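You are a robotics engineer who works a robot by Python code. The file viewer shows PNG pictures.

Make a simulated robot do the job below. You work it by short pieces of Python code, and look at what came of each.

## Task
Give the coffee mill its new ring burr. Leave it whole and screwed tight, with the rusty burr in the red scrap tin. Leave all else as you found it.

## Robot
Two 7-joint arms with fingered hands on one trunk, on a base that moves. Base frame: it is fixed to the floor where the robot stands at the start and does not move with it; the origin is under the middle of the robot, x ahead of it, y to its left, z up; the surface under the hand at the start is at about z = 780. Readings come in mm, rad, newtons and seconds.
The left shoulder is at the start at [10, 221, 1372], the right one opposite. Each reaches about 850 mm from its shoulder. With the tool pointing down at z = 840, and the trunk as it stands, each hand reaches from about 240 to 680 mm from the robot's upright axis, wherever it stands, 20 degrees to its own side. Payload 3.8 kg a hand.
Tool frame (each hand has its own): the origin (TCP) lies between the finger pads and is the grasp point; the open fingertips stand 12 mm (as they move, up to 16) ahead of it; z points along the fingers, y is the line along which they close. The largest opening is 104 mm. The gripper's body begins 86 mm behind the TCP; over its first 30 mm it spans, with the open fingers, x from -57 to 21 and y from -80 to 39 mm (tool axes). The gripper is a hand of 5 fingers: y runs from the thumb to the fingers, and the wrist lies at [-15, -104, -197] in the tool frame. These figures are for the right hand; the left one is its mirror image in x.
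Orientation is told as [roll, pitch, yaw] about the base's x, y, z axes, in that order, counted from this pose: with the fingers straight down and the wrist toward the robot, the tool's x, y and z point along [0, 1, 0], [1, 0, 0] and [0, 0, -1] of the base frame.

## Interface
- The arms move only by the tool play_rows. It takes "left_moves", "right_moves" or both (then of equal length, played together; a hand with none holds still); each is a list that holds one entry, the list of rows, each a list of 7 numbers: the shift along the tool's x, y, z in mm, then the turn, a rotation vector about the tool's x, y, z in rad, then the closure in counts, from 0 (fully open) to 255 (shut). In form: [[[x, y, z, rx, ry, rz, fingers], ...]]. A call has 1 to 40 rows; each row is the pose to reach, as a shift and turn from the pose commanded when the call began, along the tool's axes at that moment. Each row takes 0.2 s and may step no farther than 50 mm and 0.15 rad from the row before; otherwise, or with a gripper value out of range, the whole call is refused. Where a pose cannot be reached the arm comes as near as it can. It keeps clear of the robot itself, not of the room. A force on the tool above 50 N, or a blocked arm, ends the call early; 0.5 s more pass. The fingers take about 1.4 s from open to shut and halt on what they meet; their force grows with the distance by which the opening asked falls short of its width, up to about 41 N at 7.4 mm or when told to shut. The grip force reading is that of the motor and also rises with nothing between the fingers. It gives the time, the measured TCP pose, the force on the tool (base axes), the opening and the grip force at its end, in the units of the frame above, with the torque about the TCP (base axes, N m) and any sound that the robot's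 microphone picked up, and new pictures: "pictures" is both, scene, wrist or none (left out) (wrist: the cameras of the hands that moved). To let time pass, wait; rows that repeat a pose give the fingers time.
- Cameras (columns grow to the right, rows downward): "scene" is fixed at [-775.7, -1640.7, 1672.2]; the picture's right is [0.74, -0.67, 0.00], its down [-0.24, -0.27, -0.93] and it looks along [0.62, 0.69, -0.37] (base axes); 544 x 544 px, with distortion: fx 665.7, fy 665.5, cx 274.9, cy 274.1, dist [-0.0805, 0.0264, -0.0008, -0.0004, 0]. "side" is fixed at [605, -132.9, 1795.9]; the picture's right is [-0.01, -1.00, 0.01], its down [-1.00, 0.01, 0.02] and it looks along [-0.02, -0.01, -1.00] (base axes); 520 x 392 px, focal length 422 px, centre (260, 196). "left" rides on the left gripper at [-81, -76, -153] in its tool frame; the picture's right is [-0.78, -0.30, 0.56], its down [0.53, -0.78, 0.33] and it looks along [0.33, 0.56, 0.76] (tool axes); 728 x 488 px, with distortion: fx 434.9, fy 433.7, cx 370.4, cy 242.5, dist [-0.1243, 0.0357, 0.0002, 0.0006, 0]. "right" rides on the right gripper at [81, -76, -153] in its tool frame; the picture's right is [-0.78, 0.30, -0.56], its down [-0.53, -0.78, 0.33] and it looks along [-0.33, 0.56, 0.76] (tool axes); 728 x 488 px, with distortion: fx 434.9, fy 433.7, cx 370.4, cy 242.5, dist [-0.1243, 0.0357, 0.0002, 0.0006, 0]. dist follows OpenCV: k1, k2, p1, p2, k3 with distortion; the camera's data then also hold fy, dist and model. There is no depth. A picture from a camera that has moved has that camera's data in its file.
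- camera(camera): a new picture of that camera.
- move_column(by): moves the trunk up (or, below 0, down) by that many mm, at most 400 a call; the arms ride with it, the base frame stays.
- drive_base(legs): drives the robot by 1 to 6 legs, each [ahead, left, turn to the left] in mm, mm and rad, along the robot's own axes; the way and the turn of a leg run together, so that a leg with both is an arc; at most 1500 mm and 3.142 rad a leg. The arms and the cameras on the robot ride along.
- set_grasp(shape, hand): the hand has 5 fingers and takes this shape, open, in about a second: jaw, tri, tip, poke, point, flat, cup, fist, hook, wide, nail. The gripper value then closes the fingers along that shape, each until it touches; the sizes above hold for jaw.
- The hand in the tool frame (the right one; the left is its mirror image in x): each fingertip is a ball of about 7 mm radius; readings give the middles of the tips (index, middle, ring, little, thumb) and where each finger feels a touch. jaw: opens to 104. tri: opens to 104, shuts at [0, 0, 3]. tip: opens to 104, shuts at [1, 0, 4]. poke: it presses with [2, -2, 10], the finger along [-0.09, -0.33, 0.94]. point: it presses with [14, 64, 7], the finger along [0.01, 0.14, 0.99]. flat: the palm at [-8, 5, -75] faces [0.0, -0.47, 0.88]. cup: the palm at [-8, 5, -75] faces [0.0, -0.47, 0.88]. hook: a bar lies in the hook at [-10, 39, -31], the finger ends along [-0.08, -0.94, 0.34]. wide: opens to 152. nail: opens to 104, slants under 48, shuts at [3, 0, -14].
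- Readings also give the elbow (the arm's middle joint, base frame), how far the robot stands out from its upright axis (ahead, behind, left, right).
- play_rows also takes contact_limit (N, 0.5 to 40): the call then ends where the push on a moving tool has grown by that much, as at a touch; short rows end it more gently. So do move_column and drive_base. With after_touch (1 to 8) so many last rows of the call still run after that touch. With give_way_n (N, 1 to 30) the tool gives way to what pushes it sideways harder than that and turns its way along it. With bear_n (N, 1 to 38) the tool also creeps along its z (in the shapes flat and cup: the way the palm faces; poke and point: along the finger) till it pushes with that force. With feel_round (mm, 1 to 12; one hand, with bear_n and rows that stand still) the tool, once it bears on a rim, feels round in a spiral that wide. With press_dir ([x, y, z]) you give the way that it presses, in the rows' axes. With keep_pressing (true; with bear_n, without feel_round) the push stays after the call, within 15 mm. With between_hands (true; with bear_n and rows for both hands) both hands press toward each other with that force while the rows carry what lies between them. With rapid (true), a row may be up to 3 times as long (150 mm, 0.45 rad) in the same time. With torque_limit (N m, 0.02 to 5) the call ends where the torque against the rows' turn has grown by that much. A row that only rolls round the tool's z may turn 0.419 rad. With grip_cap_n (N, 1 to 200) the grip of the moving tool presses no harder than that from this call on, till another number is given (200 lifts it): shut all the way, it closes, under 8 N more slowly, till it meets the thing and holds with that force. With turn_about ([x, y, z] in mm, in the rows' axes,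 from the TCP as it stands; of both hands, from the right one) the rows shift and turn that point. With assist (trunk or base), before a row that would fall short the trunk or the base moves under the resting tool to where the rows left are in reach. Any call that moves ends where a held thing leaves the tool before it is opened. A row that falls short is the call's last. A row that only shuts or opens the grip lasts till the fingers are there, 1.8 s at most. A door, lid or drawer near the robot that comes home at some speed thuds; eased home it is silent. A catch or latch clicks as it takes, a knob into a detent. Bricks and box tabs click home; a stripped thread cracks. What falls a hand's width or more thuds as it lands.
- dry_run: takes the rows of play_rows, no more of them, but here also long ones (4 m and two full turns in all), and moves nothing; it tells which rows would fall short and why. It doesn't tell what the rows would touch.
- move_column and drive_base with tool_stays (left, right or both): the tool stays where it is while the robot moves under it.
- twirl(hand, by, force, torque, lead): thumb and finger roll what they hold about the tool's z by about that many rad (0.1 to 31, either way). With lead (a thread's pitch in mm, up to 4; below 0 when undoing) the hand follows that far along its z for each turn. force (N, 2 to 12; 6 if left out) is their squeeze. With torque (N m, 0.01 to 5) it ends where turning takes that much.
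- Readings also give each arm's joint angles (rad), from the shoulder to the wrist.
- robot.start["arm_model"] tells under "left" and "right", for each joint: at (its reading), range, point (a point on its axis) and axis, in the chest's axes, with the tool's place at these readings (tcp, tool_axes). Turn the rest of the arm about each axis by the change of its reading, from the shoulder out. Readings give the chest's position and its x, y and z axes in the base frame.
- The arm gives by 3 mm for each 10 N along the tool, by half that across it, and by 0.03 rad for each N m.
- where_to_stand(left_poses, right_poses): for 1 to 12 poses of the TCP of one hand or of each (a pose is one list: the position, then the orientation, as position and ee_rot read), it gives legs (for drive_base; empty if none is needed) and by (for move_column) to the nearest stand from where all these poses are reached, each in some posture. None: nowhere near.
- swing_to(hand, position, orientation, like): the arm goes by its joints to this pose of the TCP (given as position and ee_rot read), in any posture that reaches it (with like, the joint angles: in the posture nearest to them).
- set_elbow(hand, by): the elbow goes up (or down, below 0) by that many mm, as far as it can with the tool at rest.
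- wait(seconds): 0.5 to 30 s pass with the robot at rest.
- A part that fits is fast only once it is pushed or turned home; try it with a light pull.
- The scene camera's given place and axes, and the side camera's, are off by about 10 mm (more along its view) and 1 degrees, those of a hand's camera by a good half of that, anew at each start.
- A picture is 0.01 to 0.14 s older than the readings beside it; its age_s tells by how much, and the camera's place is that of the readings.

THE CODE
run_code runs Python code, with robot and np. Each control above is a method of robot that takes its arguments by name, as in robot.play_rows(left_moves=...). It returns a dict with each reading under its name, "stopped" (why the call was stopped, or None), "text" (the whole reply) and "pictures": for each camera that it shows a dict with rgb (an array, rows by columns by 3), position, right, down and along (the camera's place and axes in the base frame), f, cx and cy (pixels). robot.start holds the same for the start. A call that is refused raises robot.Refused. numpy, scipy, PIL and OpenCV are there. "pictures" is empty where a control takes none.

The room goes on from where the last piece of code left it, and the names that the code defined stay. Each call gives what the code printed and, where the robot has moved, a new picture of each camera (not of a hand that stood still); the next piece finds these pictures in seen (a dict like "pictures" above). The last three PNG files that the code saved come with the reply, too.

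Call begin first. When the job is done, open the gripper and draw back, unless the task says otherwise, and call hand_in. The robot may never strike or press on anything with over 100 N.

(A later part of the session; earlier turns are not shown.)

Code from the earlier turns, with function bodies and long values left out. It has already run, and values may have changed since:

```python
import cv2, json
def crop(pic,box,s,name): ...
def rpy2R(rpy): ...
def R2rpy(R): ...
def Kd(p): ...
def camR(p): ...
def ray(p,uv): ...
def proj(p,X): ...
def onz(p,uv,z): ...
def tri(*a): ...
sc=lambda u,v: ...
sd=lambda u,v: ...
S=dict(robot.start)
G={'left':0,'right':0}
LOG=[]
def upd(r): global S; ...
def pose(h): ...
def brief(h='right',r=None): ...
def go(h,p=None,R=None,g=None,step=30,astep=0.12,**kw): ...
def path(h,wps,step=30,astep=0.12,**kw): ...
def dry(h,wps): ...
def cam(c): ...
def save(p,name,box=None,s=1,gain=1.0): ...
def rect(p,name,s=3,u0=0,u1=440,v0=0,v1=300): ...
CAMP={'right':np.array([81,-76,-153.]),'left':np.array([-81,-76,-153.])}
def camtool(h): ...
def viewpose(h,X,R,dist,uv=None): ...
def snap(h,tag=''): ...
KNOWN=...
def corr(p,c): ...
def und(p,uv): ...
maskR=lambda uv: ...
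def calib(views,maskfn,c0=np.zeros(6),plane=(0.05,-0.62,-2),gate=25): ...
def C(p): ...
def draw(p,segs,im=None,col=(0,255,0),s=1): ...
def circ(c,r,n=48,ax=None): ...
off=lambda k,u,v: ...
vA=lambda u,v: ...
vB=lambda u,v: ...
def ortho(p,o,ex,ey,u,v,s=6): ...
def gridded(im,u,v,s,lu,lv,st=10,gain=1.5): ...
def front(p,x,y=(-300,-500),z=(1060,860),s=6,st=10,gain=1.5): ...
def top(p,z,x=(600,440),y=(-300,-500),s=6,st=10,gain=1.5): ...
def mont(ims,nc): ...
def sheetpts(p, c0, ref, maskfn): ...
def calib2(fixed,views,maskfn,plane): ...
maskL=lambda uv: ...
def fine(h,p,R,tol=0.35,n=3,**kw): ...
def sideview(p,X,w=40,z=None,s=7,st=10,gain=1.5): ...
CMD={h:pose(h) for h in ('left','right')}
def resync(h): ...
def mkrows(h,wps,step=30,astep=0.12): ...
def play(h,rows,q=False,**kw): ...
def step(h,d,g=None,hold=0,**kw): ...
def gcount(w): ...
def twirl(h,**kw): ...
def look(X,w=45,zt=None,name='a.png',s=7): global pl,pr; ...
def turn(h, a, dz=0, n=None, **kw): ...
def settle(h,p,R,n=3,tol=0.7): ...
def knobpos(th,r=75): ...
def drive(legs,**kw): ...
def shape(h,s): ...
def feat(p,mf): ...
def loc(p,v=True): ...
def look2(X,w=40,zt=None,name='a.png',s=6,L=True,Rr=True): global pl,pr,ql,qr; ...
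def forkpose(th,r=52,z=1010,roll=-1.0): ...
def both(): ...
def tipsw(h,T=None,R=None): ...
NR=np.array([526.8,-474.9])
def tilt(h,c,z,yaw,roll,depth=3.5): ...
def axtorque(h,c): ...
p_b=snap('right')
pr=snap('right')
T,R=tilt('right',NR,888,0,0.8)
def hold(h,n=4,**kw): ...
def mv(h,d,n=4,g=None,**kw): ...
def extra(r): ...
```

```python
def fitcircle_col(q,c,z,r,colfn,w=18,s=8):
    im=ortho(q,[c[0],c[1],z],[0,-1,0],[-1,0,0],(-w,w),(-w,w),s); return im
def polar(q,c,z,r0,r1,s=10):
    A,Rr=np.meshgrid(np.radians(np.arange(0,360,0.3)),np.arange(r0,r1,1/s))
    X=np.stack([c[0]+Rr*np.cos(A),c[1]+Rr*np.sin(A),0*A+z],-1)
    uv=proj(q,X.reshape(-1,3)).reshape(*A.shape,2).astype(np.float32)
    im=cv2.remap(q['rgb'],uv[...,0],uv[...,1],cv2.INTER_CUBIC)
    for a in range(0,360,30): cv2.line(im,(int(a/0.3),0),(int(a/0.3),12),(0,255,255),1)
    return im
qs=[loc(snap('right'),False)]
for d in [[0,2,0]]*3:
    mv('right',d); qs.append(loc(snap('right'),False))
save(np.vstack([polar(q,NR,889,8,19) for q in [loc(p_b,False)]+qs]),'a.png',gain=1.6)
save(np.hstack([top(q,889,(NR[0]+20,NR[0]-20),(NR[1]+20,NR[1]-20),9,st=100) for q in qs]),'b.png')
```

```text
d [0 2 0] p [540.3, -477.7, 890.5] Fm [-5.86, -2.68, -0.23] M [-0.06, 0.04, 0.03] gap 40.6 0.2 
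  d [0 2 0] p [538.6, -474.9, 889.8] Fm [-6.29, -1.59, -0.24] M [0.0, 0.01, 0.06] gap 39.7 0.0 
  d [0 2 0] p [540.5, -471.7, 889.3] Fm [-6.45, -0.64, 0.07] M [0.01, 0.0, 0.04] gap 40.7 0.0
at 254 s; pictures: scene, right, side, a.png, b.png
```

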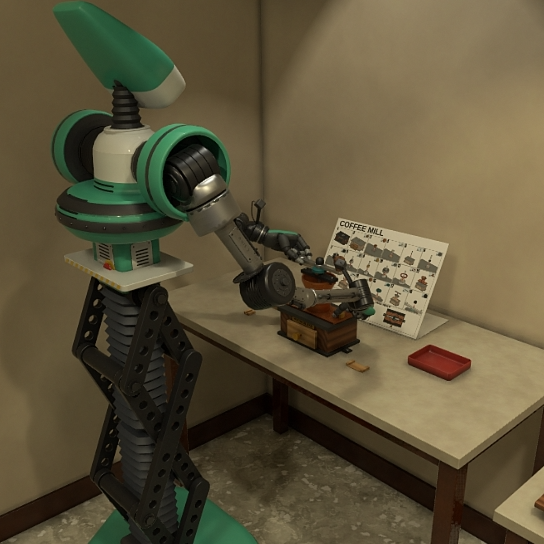

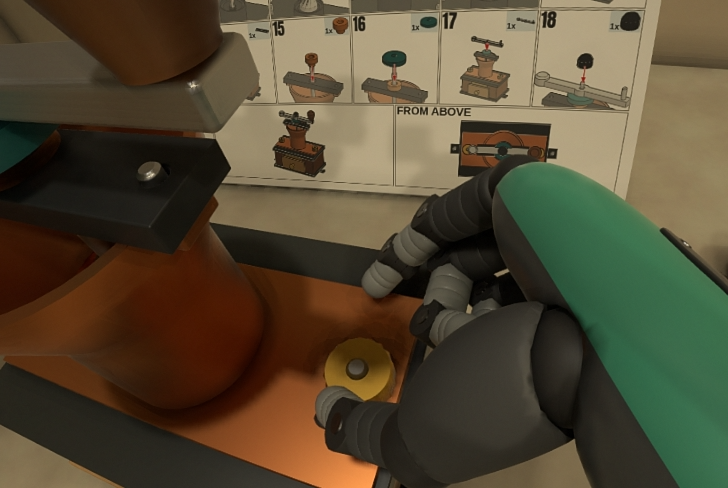

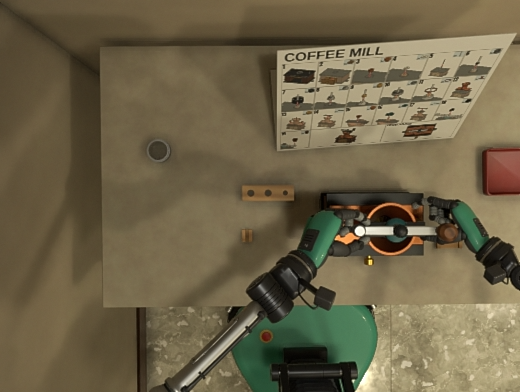

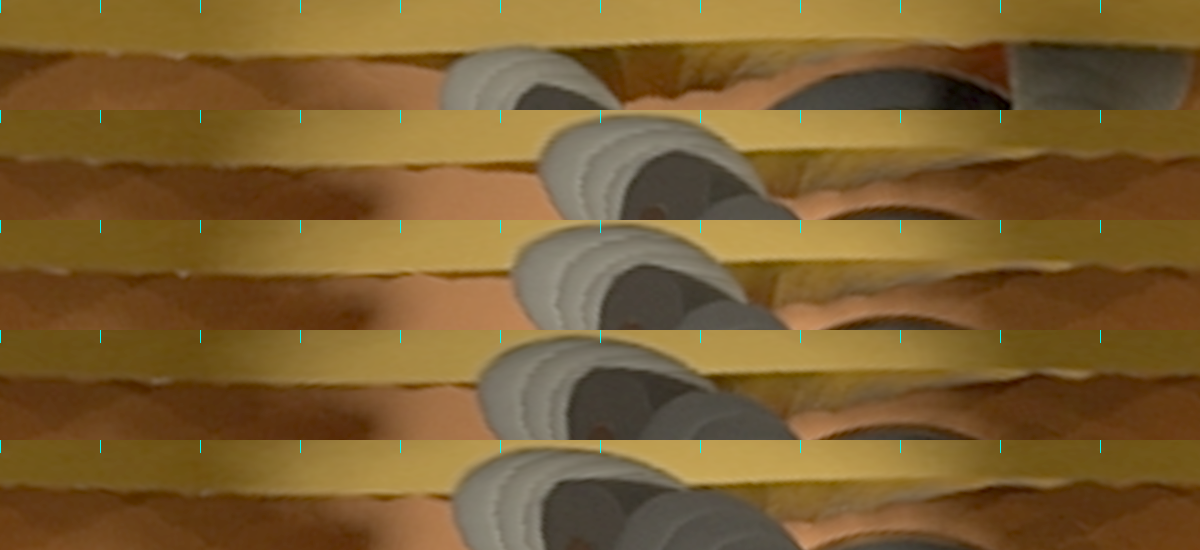

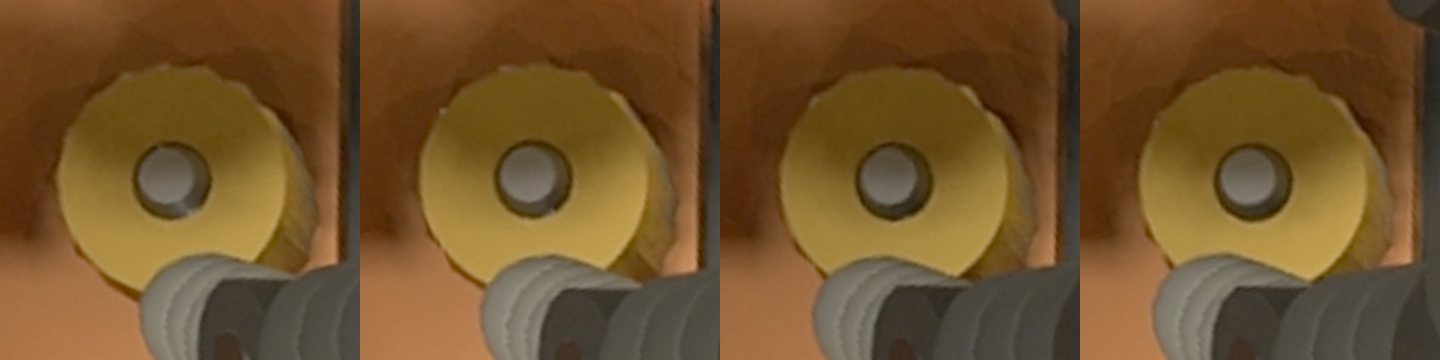

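```python
mv('right',[-8,0,0],n=1); mv('right',[-4,-3,0],n=1); resync('right')
T,R=tilt('right',NR,888,-0.5,0.8,depth=2.5)
go('right',T+[0,0,2],R); go('right',T,R)
r=step('right',[0,0,0],g=255,hold=3,grip_cap_n=3.5); print(S['right_fingertips'][0],S['right_fingertips'][4])
for y in [-0.4,-0.3,-0.2,-0.1,0,0.1,0.2,0.3]:
    T,R=tilt('right',NR,888,y,0.8,depth=2.5); r=play('right',mkrows('right',[(T,R)])*3)
    print('   tz %.3f'%axtorque('right',NR),S['right_mean force'],S['right_fingertips'][0],S['right_fingertips'][4],r.get('right_touch'))
    if S['right_finger_gap']<15 or np.linalg.norm(S['right_ft_force'])>7: break
```

```text
d [-8  0  0] p [534.4, -472.5, 892.0] Fm None M [0.02, 0.01, 0.01] gap 36.7 0.0 
  d [-4 -3  0] p [531.1, -475.3, 890.1] Fm None M [0.0, 0.0, -0.01] gap 39.8 0.0 
t=256.9 right p=[525.7, -476.2, 891.1] rot=[0.803, 0.003, -0.501] F=[-0.4, -0.5, -0.2] M=[0.02, 0.04, 0.04] gap=39.2 gf=0.1 stop=None
t=257.3 right p=[525.2, -476.2, 890.1] rot=[0.803, 0.003, -0.502] F=[-0.3, 0.2, -0.2] M=[-0.01, 0.02, 0.0] gap=39.2 gf=0.0 stop=None
t=259.1 right p=[525.3, -476.4, 890.1] rot=[0.803, 0.003, -0.502] F=[0.3, 0.4, 0.5] M=[0.02, 0.0, -0.04] gap=22.0 gf=3.2 stop=None
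[0.2, 16.4, 2.7] [-0.6, -17.5, 1.8]
t=260.0 right p=[524.9, -476.6, 890.7] rot=[0.802, 0.0, -0.398] F=[-0.1, -0.8, 0.1] M=[0.01, -0.01, -0.01] gap=21.7 gf=3.2 stop=None
   tz -0.009 [-0.34, -0.23, 0.83] [0.2, 16.4, 2.7] [0.2, -16.3, 1.7] [[0.3, 14.1, 3.4], None, None, None, [-0.1, -11.5, 2.3]]
t=260.7 right p=[525.6, -477.1, 890.5] rot=[0.799, -0.003, -0.298] F=[-0.6, -1.4, 0.6] M=[0.03, 0.01, -0.01] gap=21.7 gf=3.6 stop=None
   tz -0.010 [-1.27, -0.34, 1.38] [0.0, 14.9, 3.1] [0.2, -16.3, 1.7] [[0.5, 13.0, 2.5], None, None, None, [0.3, -13.3, 1.9]]
t=261.7 right p=[525.8, -476.6, 890.1] rot=[0.801, 0.001, -0.2] F=[-0.9, -2.5, 1.0] M=[0.01, 0.05, 0.02] gap=22.2 gf=3.6 stop=None
   tz 0.021 [-1.17, -1.52, 0.97] [0.0, 14.9, 3.1] [0.2, -16.3, 1.7] [[-0.2, 13.4, 2.8], None, None, None, [-1.0, -14.9, 4.2]]
t=262.6 right p=[526.1, -476.7, 890.0] rot=[0.8, -0.002, -0.098] F=[-0.2, -0.4, 1.9] M=[-0.02, 0.01, 0.0] gap=22.2 gf=3.3 stop=None
   tz -0.000 [-1.04, -0.4, 0.54] [0.0, 14.9, 3.1] [0.2, -16.3, 1.7] [[0.2, 12.7, 2.9], None, None, None, [-0.6, -13.8, 5.1]]
t=263.7 right p=[527.0, -476.6, 891.0] rot=[0.799, 0.001, -0.007] F=[-1.3, -0.3, 0.3] M=[0.06, 0.01, 0.0] gap=19.5 gf=3.0 stop=None
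   tz -0.002 [-0.72, -0.67, 0.36] [-0.3, 15.9, 3.8] [-0.6, -16.3, 2.5] [[-0.1, 12.9, 4.2], None, None, None, [0.6, -14.2, 4.0]]
t=264.8 right p=[527.0, -477.2, 888.8] rot=[0.799, 0.001, 0.101] F=[-1.3, -2.4, 1.0] M=[-0.01, 0.01, 0.04] gap=17.9 gf=2.9 stop=None
   tz 0.037 [-0.45, -1.39, 1.18] [0.4, 15.2, 3.6] [-0.6, -16.3, 2.5] [[0.2, 12.8, 3.4], None, None, None, [-0.9, -14.3, 5.1]]
t=266.1 right p=[527.5, -476.9, 888.8] rot=[0.802, 0.002, 0.201] F=[0.3, -2.7, 1.4] M=[0.01, 0.02, -0.01] gap=17.8 gf=3.4 stop=None
   tz -0.011 [-0.56, -1.94, 1.16] [0.4, 15.2, 3.6] [-0.6, -16.3, 2.5] [[0.2, 12.7, 4.4], None, None, None, [-1.4, -14.0, 5.0]]
t=267.0 right p=[526.9, -477.5, 890.2] rot=[0.801, -0.001, 0.301] F=[1.1, -1.4, 0.6] M=[0.01, 0.02, -0.01] gap=17.7 gf=3.3 stop=None
   tz -0.007 [-0.52, -2.16, 1.26] [0.4, 15.2, 3.6] [-0.6, -16.3, 2.5] [[-0.7, 12.6, 4.2], None, None, None, [-0.2, -13.1, 2.8]]
at 267 s; pictures: scene, right, side
```

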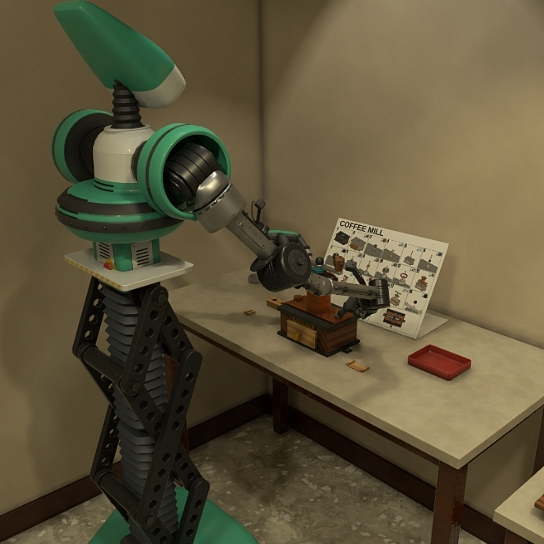

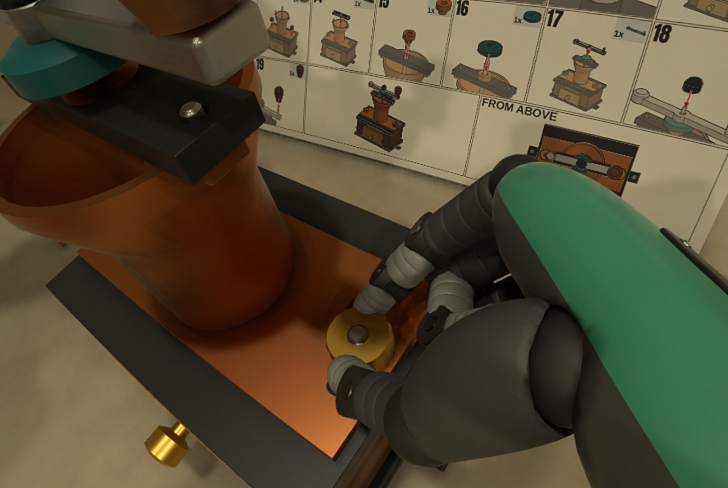

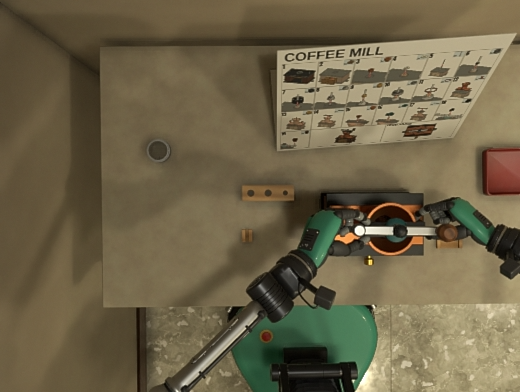

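```python
def stroke(h,c,z,y0,y1,roll=0.8,cap=3.5,w=36,depth=2.5,dz=0,pic=True,keep=False,tl=None):
    # open, swing to y0, close lightly, swing to y1
    go_=gcount(w)
    play(h,[[0,0,0,0,0,0,go_]],q=True)
    n=max(1,int(np.ceil(abs(y1-y0)/0.13)))
    ycur=R2rpy(CMD[h][1])[2]; m=max(1,int(np.ceil(abs(y0-ycur)/0.13)))
    path(h,[tilt(h,c,z,y,roll,depth) for y in np.linspace(ycur,y0,m+1)[1:]],astep=0.149,q=True)
    p=snap(h) if pic else None
    play(h,[[0,0,0,0,0,0,255]]*3,q=True,grip_cap_n=cap); g0=S[h+'_finger_gap']; f0=S[h+'_grip_force']
    rows=mkrows(h,[tilt(h,c,z+dz*i/n,y0+(y1-y0)*i/n,roll,depth) for i in range(1,n+1)],astep=0.149)
    r=play(h,rows+[rows[-1]]*2,q=True)
    print('t',S['time_s'],'z',z,'gap',g0,S[h+'_finger_gap'],'gf',f0,S[h+'_grip_force'],'Fm',r.get(h+'_mean force'),'tz %.3f'%axtorque(h,c),'p',S[h+'_position'],r['stopped'] or '')
    ok=S[h+'_finger_gap']>13 and np.linalg.norm(r.get(h+'_mean force',S[h+'_ft_force']))<7 and not r['stopped']
    return ok,p
ps=[]
for i in range(8):
    ok,p=stroke('right',NR,888,-0.5,0.3); ps.append(p)
    if not ok: break
qs=[loc(ps[0],False),loc(ps[-1],False)]
save(np.hstack([top(q,889,(NR[0]+20,NR[0]-20),(NR[1]+20,NR[1]-20),14,st=5) for q in qs]),'a.png')
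save(np.vstack([polar(C(q),NR,889,8,19) for q in ps]),'b.png',gain=1.6)
```

```text
t 274.6 z 888 gap 23.1 18.8 gf 3.2 3.1 Fm [-0.27, -1.69, 1.89] tz 0.021 p [527.0, -477.5, 888.4] 
  >> stopped in row 3 (right hand): the held thing left the tool; the commanded pose is now the measured one
t 281.5 z 888 gap 18.0 17.8 gf 3.3 3.5 Fm [2.72, -2.2, 0.87] tz -0.003 p [527.0, -477.7, 891.1] 
t 288.8 z 888 gap 24.8 22.0 gf 2.5 3.3 Fm [-0.21, -1.79, 1.0] tz 0.028 p [526.7, -476.7, 890.0] 
t 296.5 z 888 gap 16.7 15.0 gf 2.9 3.5 Fm [2.58, -2.2, 0.37] tz -0.008 p [526.8, -477.3, 890.2] 
t 304.3 z 888 gap 21.3 20.8 gf 3.1 3.2 Fm [0.97, -1.48, 0.57] tz -0.005 p [527.2, -478.3, 890.3] 
t 313.1 z 888 gap 21.7 10.0 gf 3.5 0.0 Fm [3.15, -12.8, 4.73] tz -0.203 p [531.3, -489.3, 894.5]
at 313 s; pictures: scene, right, side, a.png, b.png
```

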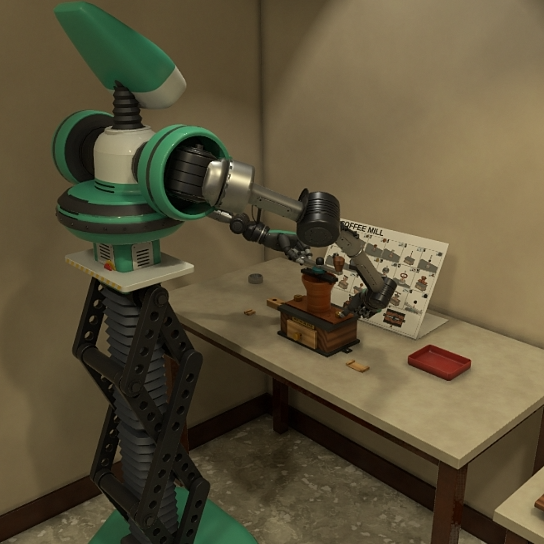

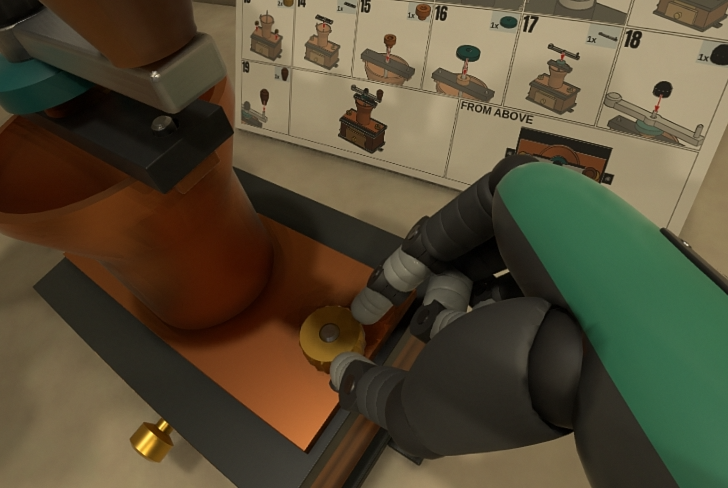

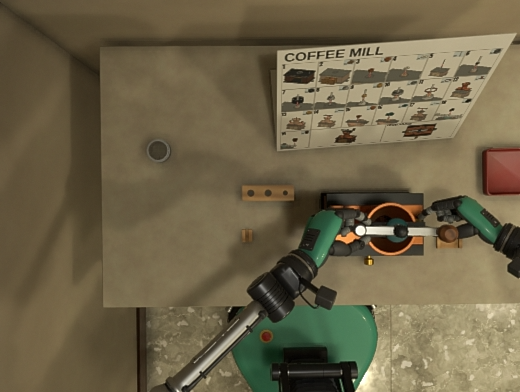

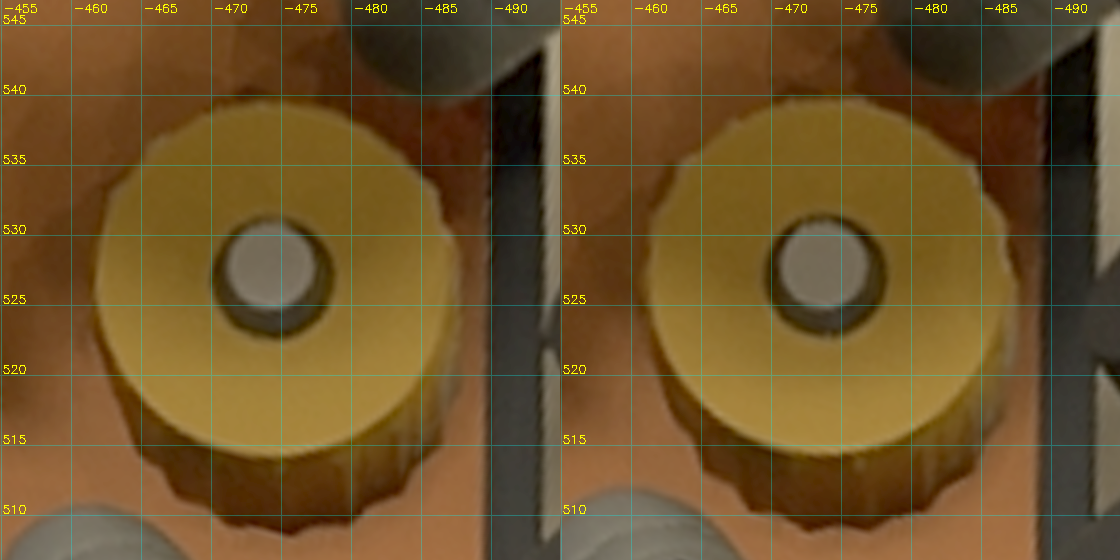

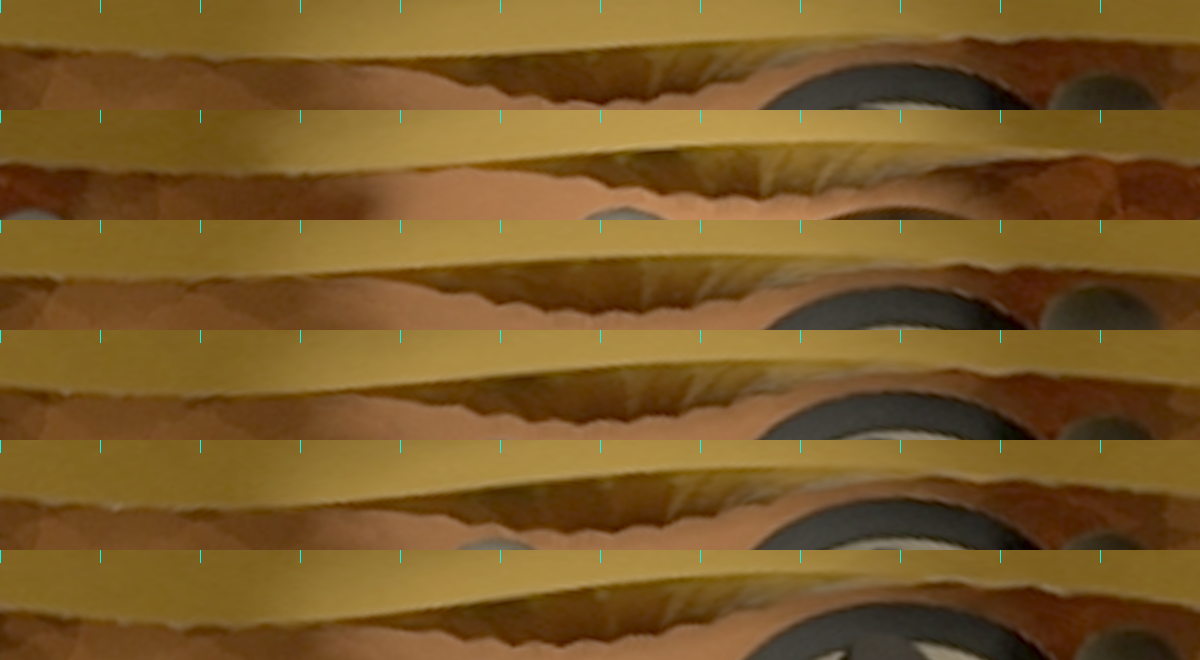

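```python
print(LOG[-1]); 
for q in ps: loc(q)
r=play('right',[[0,0,0,0,0,0,gcount(40)]]*3); print(r['text'])
```

```text
time_s: 313.1
left_position: [529.4, -330.6, 1010.1]
left_ee_rot: [-0.992, -0.003, -0.052]
left_ft_force: [-0.3, 1.1, 0.7]
left_mean force: [-0.31, 0.88, 0.47]
left_moment: [0.0, -0.03, 0.05]
left_finger_gap: 15.4
left_grip_force: 0.0
left_shape: tip
left_fingertips: [[0.3, 15.1, 4.5], [9.5, -3.8, -47.4], [25.1, -7.3, -54.7], [36.9, -7.9, -61.9], [-0.8, -16.2, 3.3]]
left_joint angles: [0.988, 0.614, -1.539, 1.433, 1.112, -0.091, 1.21]
left_elbow: [225.4, 66.6, 1235.5]
right_position: [531.3, -489.3, 894.5]
right_ee_rot: [0.789, 0.003, 0.29]
right_ft_force: [4.4, -16.9, 8.6]
right_mean force: [3.15, -12.8, 4.73]
right_moment: [-0.17, -0.08, -0.19]
right_finger_gap: 10.0
right_grip_force: 0.0
right_shape: tip
right_fingertips: [[0.7, 13.9, 5.2], [-9.0, -4.5, -46.9], [-24.7, -6.6, -56.0], [-36.6, -8.4, -62.4], [-0.8, -13.3, 2.9]]
right_joint angles: [1.189, 0.557, -2.279, 0.749, 0.487, 0.75, 1.976]
right_elbow: [246.5, -653.2, 1259.3]
right joints allow a turn about the tool's z of: [0.524, -0.175]
trunk travel left (down, up): [-444.0, 12.0]
robot x, y, heading: [0.4, -298.0, 0.001]
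stands out: [594.0, 354.0, 432.0, 425.0]
chest position: [-31.6, -299.6, 1372.7]
chest axes: [[1.0, 0.0014, -0.0007], [-0.0014, 1.0, 0.0015], [0.0007, -0.0015, 1.0]]
right n 708 E [-0.23  0.62 -0.04] rot [ 0.49  0.53 -2.96] tcp [ 526.53 -477.72  890.34]
right n 950 E [0.14 0.21 0.93] rot [-0.01  2.1  -0.82] tcp [ 529.66 -477.01  888.27]
right n 729 E [ 0.89  0.05 -0.44] rot [-0.96  0.05 -0.14] tcp [ 522.91 -475.95  890.74]
right n 687 E [0.54 0.63 0.49] rot [-0.13  0.09  0.03] tcp [ 525.66 -477.63  889.51]
right n 695 E [0.53 0.88 0.31] rot [-0.03  0.14 -0.51] tcp [ 525.77 -477.78  888.79]
right n 622 E [-0.01  1.2   1.63] rot [ 0.22  0.96 -2.64] tcp [ 526.41 -475.7   888.27]
t=316.6 right p=[535.3, -493.4, 899.7] rot=[0.79, 0.0, 0.289] F=[0.7, 0.3, -0.1] M=[-0.01, -0.02, 0.02] gap=38.0 gf=0.2 stop=None
time_s: 316.6
left_position: [529.2, -331.6, 1011.6]
left_ee_rot: [-0.995, -0.001, -0.051]
left_ft_force: [-0.2, 0.4, -0.2]
left_mean force: [0.17, 0.02, -0.05]
left_moment: [0.03, -0.01, -0.01]
left_finger_gap: 15.5
left_grip_force: 0.1
left_shape: tip
left_fingertips: [[0.2, 15.8, 3.6], [9.5, -3.8, -47.4], [25.1, -7.3, -54.7], [35.9, -7.9, -61.5], [-0.8, -16.2, 3.3]]
left_joint angles: [0.988, 0.613, -1.538, 1.431, 1.112, -0.091, 1.21]
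left_elbow: [225.4, 66.6, 1235.5]
right_position: [535.3, -493.4, 899.7]
right_ee_rot: [0.79, 0.0, 0.289]
right_ft_force: [0.7, 0.3, -0.1]
right_mean force: [0.03, -0.11, 0.42]
right_moment: [-0.01, -0.02, 0.02]
right_finger_gap: 38.0
right_grip_force: 0.2
right_shape: tip
right_fingertips: [[0.3, 27.1, 4.0], [-9.0, -4.5, -46.9], [-24.7, -6.6, -56.0], [-36.1, -7.7, -61.8], [-0.1, -28.4, 2.8]]
right_joint angles: [1.192, 0.562, -2.276, 0.737, 0.478, 0.763, 1.984]
right_elbow: [242.8, -657.2, 1259.3]
right joints allow a turn about the tool's z of: [0.524, -0.175]
trunk travel left (down, up): [-443.0, 13.0]
robot x, y, heading: [0.3, -297.9, 0.001]
stands out: [597.0, 354.0, 433.0, 425.0]
chest position: [-30.8, -297.5, 1372.7]
chest axes: [[1.0, 0.0018, -0.0011], [-0.0018, 1.0, 0.0], [0.0011, 0.0, 1.0]]
at 317 s; pictures: scene, right, side
```

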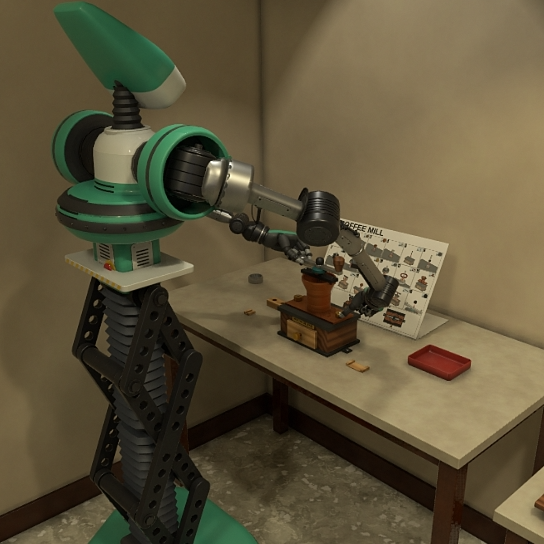

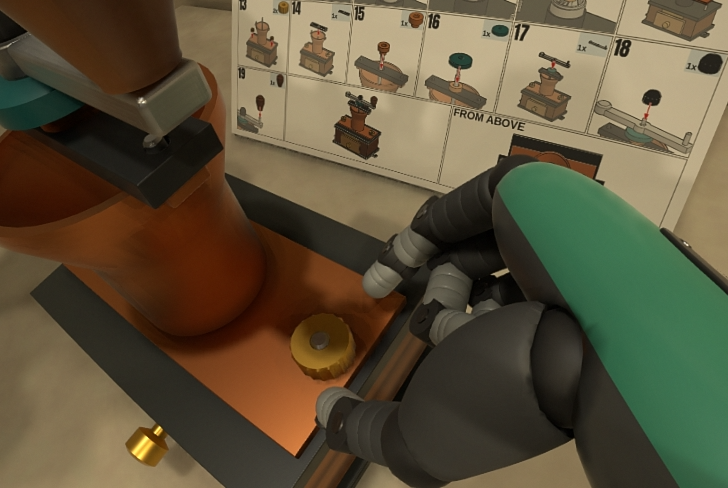

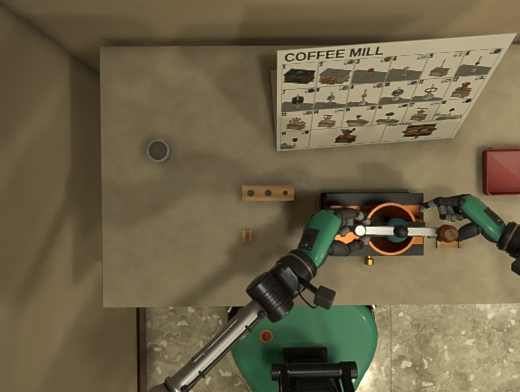

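```python
play('right',[[0,0,-20,0,0,0,G['right']],[0,0,-40,0,0,0,G['right']]]); resync('right')
step('left',[0,0,0],g=gcount(48),hold=1); T,R=CMD['left']
go('left',T-30*R[:,2]+[0,0,10],step=8); go('left',T-90*R[:,2]+[-30,0,20])
def col(by,**kw):
    r=upd(robot.move_column(by=by,**kw)); resync('left'); resync('right'); print(S['trunk travel left (down, up)'],S['chest position'],r['stopped']); extra(r)
def elbow(h,by):
    r=upd(robot.set_elbow(hand=h,by=by)); resync(h); print(S[h+'_elbow'],S[h+'_joint angles']); extra(r)
col(-80,tool_stays='both')
elbow('right',-120); elbow('left',-100)
shape('left','fist')
RO=rpy2R([0,-1.0,-0.7]); tO=viewpose('left',[*NR,885],RO,300,(560,230)); print(tO,tO+RO@CAMP['left'])
dry('left',[([400,-230,1030],RO),([*tO[:2],1000],RO),(tO,RO)])
```

```text
t=317.6 right p=[535.6, -503.9, 918.6] rot=[0.798, 0.004, 0.296] F=[0.2, -1.1, 0.8] M=[0.0, -0.02, 0.02] gap=38.2 gf=0.1 stop=None
t=318.9 left p=[529.2, -331.6, 1011.6] rot=[-0.995, -0.001, -0.051] F=[0.1, -0.8, -0.3] M=[-0.03, -0.04, 0.04] gap=47.7 gf=0.1 stop=None
t=320.6 left p=[531.6, -306.1, 1037.9] rot=[-0.995, -0.001, -0.051] F=[0.2, -0.5, -1.2] M=[0.0, -0.03, 0.01] gap=47.7 gf=0.1 stop=None
t=321.7 left p=[503.3, -255.3, 1080.1] rot=[-0.995, -0.001, -0.051] F=[-0.2, -0.6, 0.8] M=[0.0, -0.02, 0.0] gap=48.3 gf=0.1 stop=None
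[-363.0, 93.0] [-23.4, -297.6, 1293.4] None
[167.0, -715.6, 1132.7] [0.695, 0.82, -0.852, 1.173, -1.112, 0.862, 2.833]
[160.2, 142.4, 1155.9] [0.735, 0.906, -0.89, 1.906, 1.251, -0.562, 1.021]
[ 485.73 -326.95  911.37] [ 303.67 -279.51  930.09]
every row is in reach
left fingertips at the last pose, as now bent (base frame): [[444.0, -298.0, 939.0], [456.0, -288.0, 934.0], [462.0, -272.0, 935.0], [467.0, -261.0, 936.0], [469.0, -340.0, 940.0]]
at 329 s; pictures: scene, right, left, side
```

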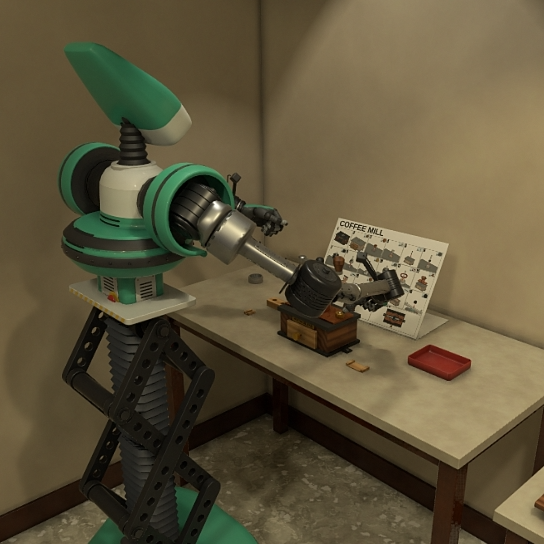

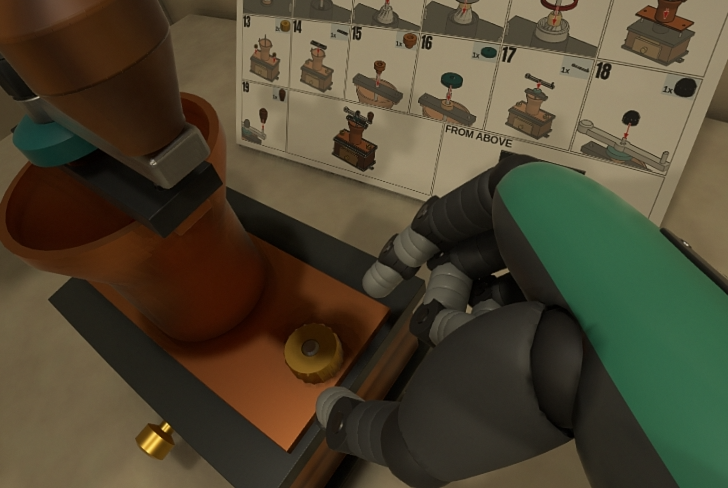

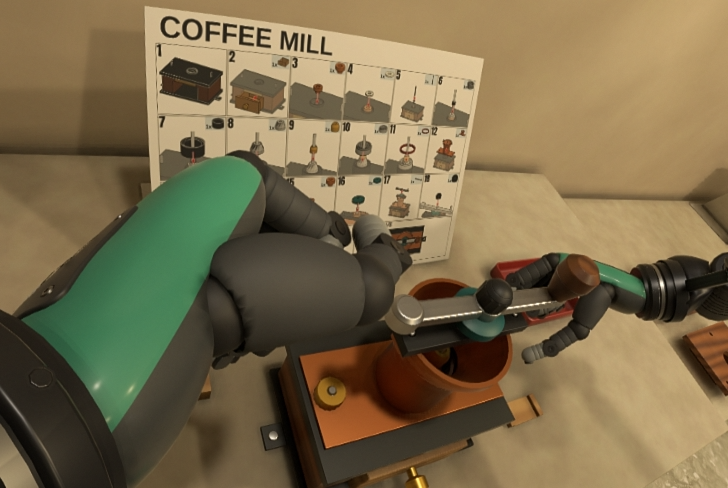

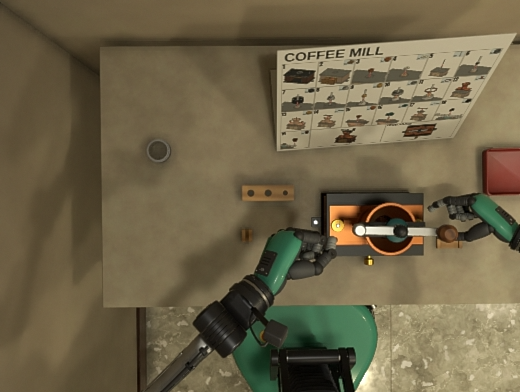

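```python
def swing(h,p,R,like=None):
    kw={} if like is None else dict(like=like)
    r=upd(robot.swing_to(hand=h,position=list(map(float,p)),orientation=list(map(float,R2rpy(R))),**kw)); resync(h); brief(h); print(S[h+'_joint angles']); extra(r)
R=rpy2R([0.8,0,0.1])
path('right',[([530,-600,990],R),([480,-680,1060],R)])
swing('right',[480,-680,1060],rpy2R([0.8,0,-0.2]),like=[0.283,0.262,0.162,1.5,1.26,-1.056,-0.325])
RO=rpy2R([0,-1.0,-0.5]); tO=viewpose('left',[*NR,890],RO,335,(560,230)); print(tO,tO+RO@CAMP['left'])
dry('left',[([420,-250,1040],RO),([tO[0],-280,tO[2]+20],RO),(tO,RO)])
```

```text
t=331.2 right p=[480.0, -677.8, 1059.8] rot=[0.802, -0.001, 0.1] F=[0.3, -0.2, 0.3] M=[0.0, -0.02, 0.01] gap=37.9 gf=0.0 stop=None
t=334.6 right p=[479.6, -681.6, 1059.1] rot=[0.799, -0.001, -0.203] F=[-1.1, -0.7, -0.4] M=[0.03, 0.01, -0.01] gap=37.9 gf=0.2 stop=None
[0.014, 0.768, 0.396, 1.717, 1.412, -1.194, 0.295]
[ 427.12 -320.89  921.63] [ 239.26 -310.57  940.35]
every row is in reach
left fingertips at the last pose, as now bent (base frame): [[380.0, -300.0, 949.0], [387.0, -287.0, 947.0], [390.0, -271.0, 948.0], [392.0, -258.0, 950.0], [413.0, -334.0, 948.0]]
at 335 s; pictures: scene, right, left, side
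```

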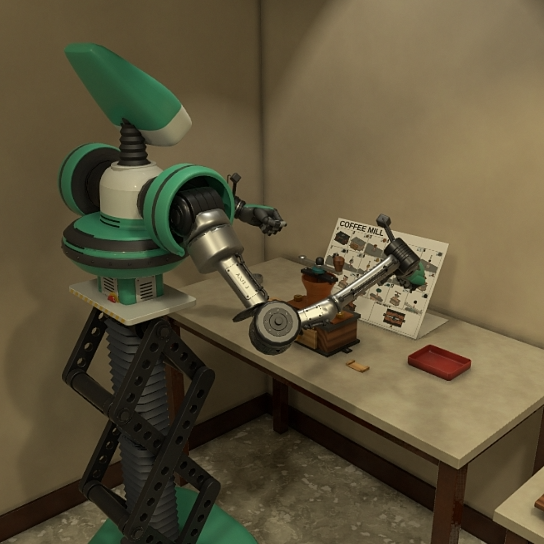

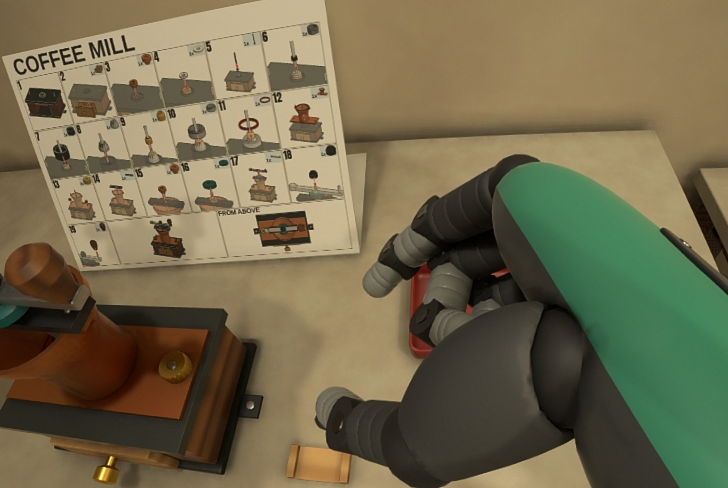

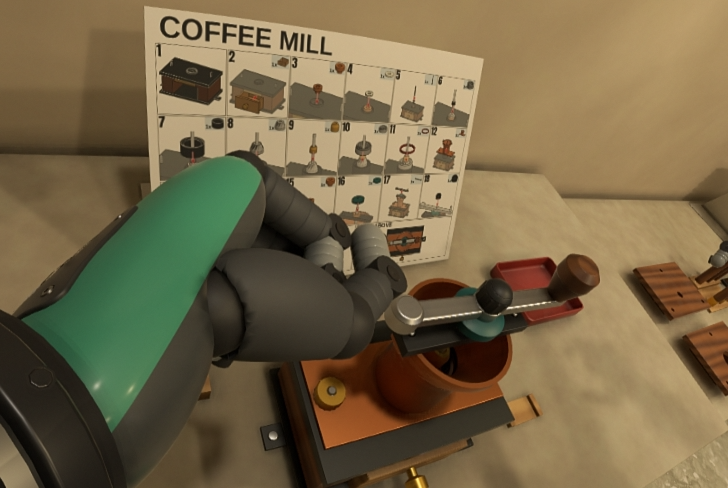

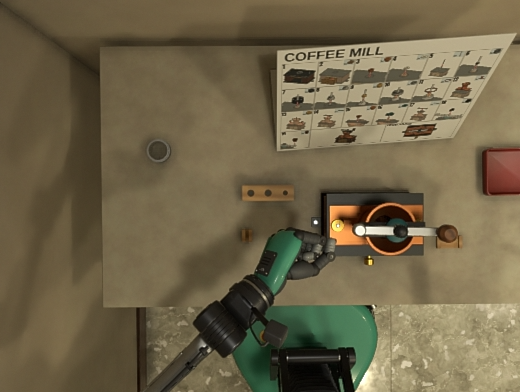

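```python
path('left',[([420,-250,1040],RO),([tO[0],-280,tO[2]+20],RO),(tO,RO)])
def tilt(h,c,z,yaw,roll,depth=3.5,deep=0):
    R=rpy2R([roll if h=='right' else -roll,0,yaw]); hz=R[:,2]*[1,1,0]; n=np.linalg.norm(hz)
    return np.array([c[0],c[1],z])-depth*R[:,2]+(hz/n*deep if n>0.05 else 0),R
T,R=tilt('right',NR,888,-0.5,0.8,2.5,3)
path('right',[([490,-580,990],R),(T-40*R[:,2],R,gcount(38))]); go('right',T-12*R[:,2],R,step=8)
go('right',T,R,step=4,contact_limit=3)
step('right',[0,0,0],g=255,hold=2,grip_cap_n=3.5)
cr=[snap('right')]; l0=snap('left')
for y in [-0.43,-0.36,-0.29,-0.22,-0.15,-0.08,0.0]:
    T,R=tilt('right',NR,888,y,0.8,2.5,3); r=play('right',mkrows('right',[(T,R)])*3,q=True); cr.append(snap('right'))
    print(y,S['right_position'],'tz %.3f'%axtorque('right',NR),S['right_mean force'],S['right_finger_gap'],r.get('right_touch'))
    if S['right_finger_gap']<13 or np.linalg.norm(S['right_ft_force'])>7: break
im=mont([p['rgb'][290:400,310:420] for p in cr],4); save(im,'a.png',s=3.2,gain=1.6)
save(sideview(C(l0),[*NR,890],40,s=10),'b.png'); print(S['right_joint angles'])
```

```text
t=338.4 left p=[428.4, -320.6, 922.8] rot=[-0.001, -1.001, -0.501] F=[0.2, -0.4, 1.2] M=[0.01, 0.0, 0.01] gap=96.1 gf=0.0 stop=None
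t=340.6 right p=[513.7, -495.8, 919.7] rot=[0.797, 0.004, -0.495] F=[-0.5, -0.2, 0.1] M=[0.01, -0.02, 0.0] gap=37.3 gf=0.1 stop=None
t=342.0 right p=[522.3, -480.8, 897.9] rot=[0.798, 0.003, -0.497] F=[0.6, 0.0, -0.4] M=[0.02, -0.02, -0.02] gap=37.3 gf=0.1 stop=None
t=342.9 right p=[526.9, -473.9, 890.4] rot=[0.799, 0.005, -0.494] F=[0.0, -0.2, 0.1] M=[-0.02, -0.05, 0.02] gap=37.3 gf=0.0 stop=None
t=344.5 right p=[527.3, -474.1, 890.3] rot=[0.799, 0.003, -0.497] F=[0.3, 0.6, -0.2] M=[0.02, -0.01, 0.0] gap=18.8 gf=4.1 stop=None
-0.43 [527.1, -473.8, 890.2] tz -0.000 [0.46, 0.86, 0.39] 18.9 [[-0.3, 12.0, 3.8], None, None, None, [-1.7, -13.8, 2.0]]
-0.36 [527.0, -474.0, 889.9] tz -0.041 [1.3, 0.98, 0.82] 19.5 [[0.1, 12.2, 4.0], None, None, None, [-0.6, -13.5, 2.1]]
-0.29 [527.0, -474.0, 889.9] tz -0.021 [0.77, 2.11, 0.91] 19.1 [[0.0, 12.7, 4.9], None, None, None, [-0.7, -14.3, 2.2]]
-0.22 [527.4, -472.9, 889.3] tz -0.022 [0.64, 2.12, 1.38] 19.2 [[-0.4, 13.0, 4.8], None, None, None, [0.4, -14.6, 2.4]]
-0.15 [527.3, -472.8, 889.3] tz -0.032 [1.16, 1.73, 2.09] 19.2 [[-1.2, 13.4, 5.0], None, None, None, [0.7, -14.3, 2.7]]
-0.08 [527.3, -473.2, 890.7] tz -0.052 [0.47, 1.36, -0.03] 19.0 [[0.0, 12.2, 3.4], None, None, None, [-1.0, -13.7, 1.8]]
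0.0 [527.6, -473.2, 890.2] tz -0.048 [0.07, 2.36, 0.33] 19.3 [[0.4, 12.1, 4.3], None, None, None, [-0.8, -14.3, 1.7]]
[0.23, 0.529, -0.244, 1.461, 1.272, -0.808, 0.131]
at 350 s; pictures: scene, right, left, side, a.png, b.png
```

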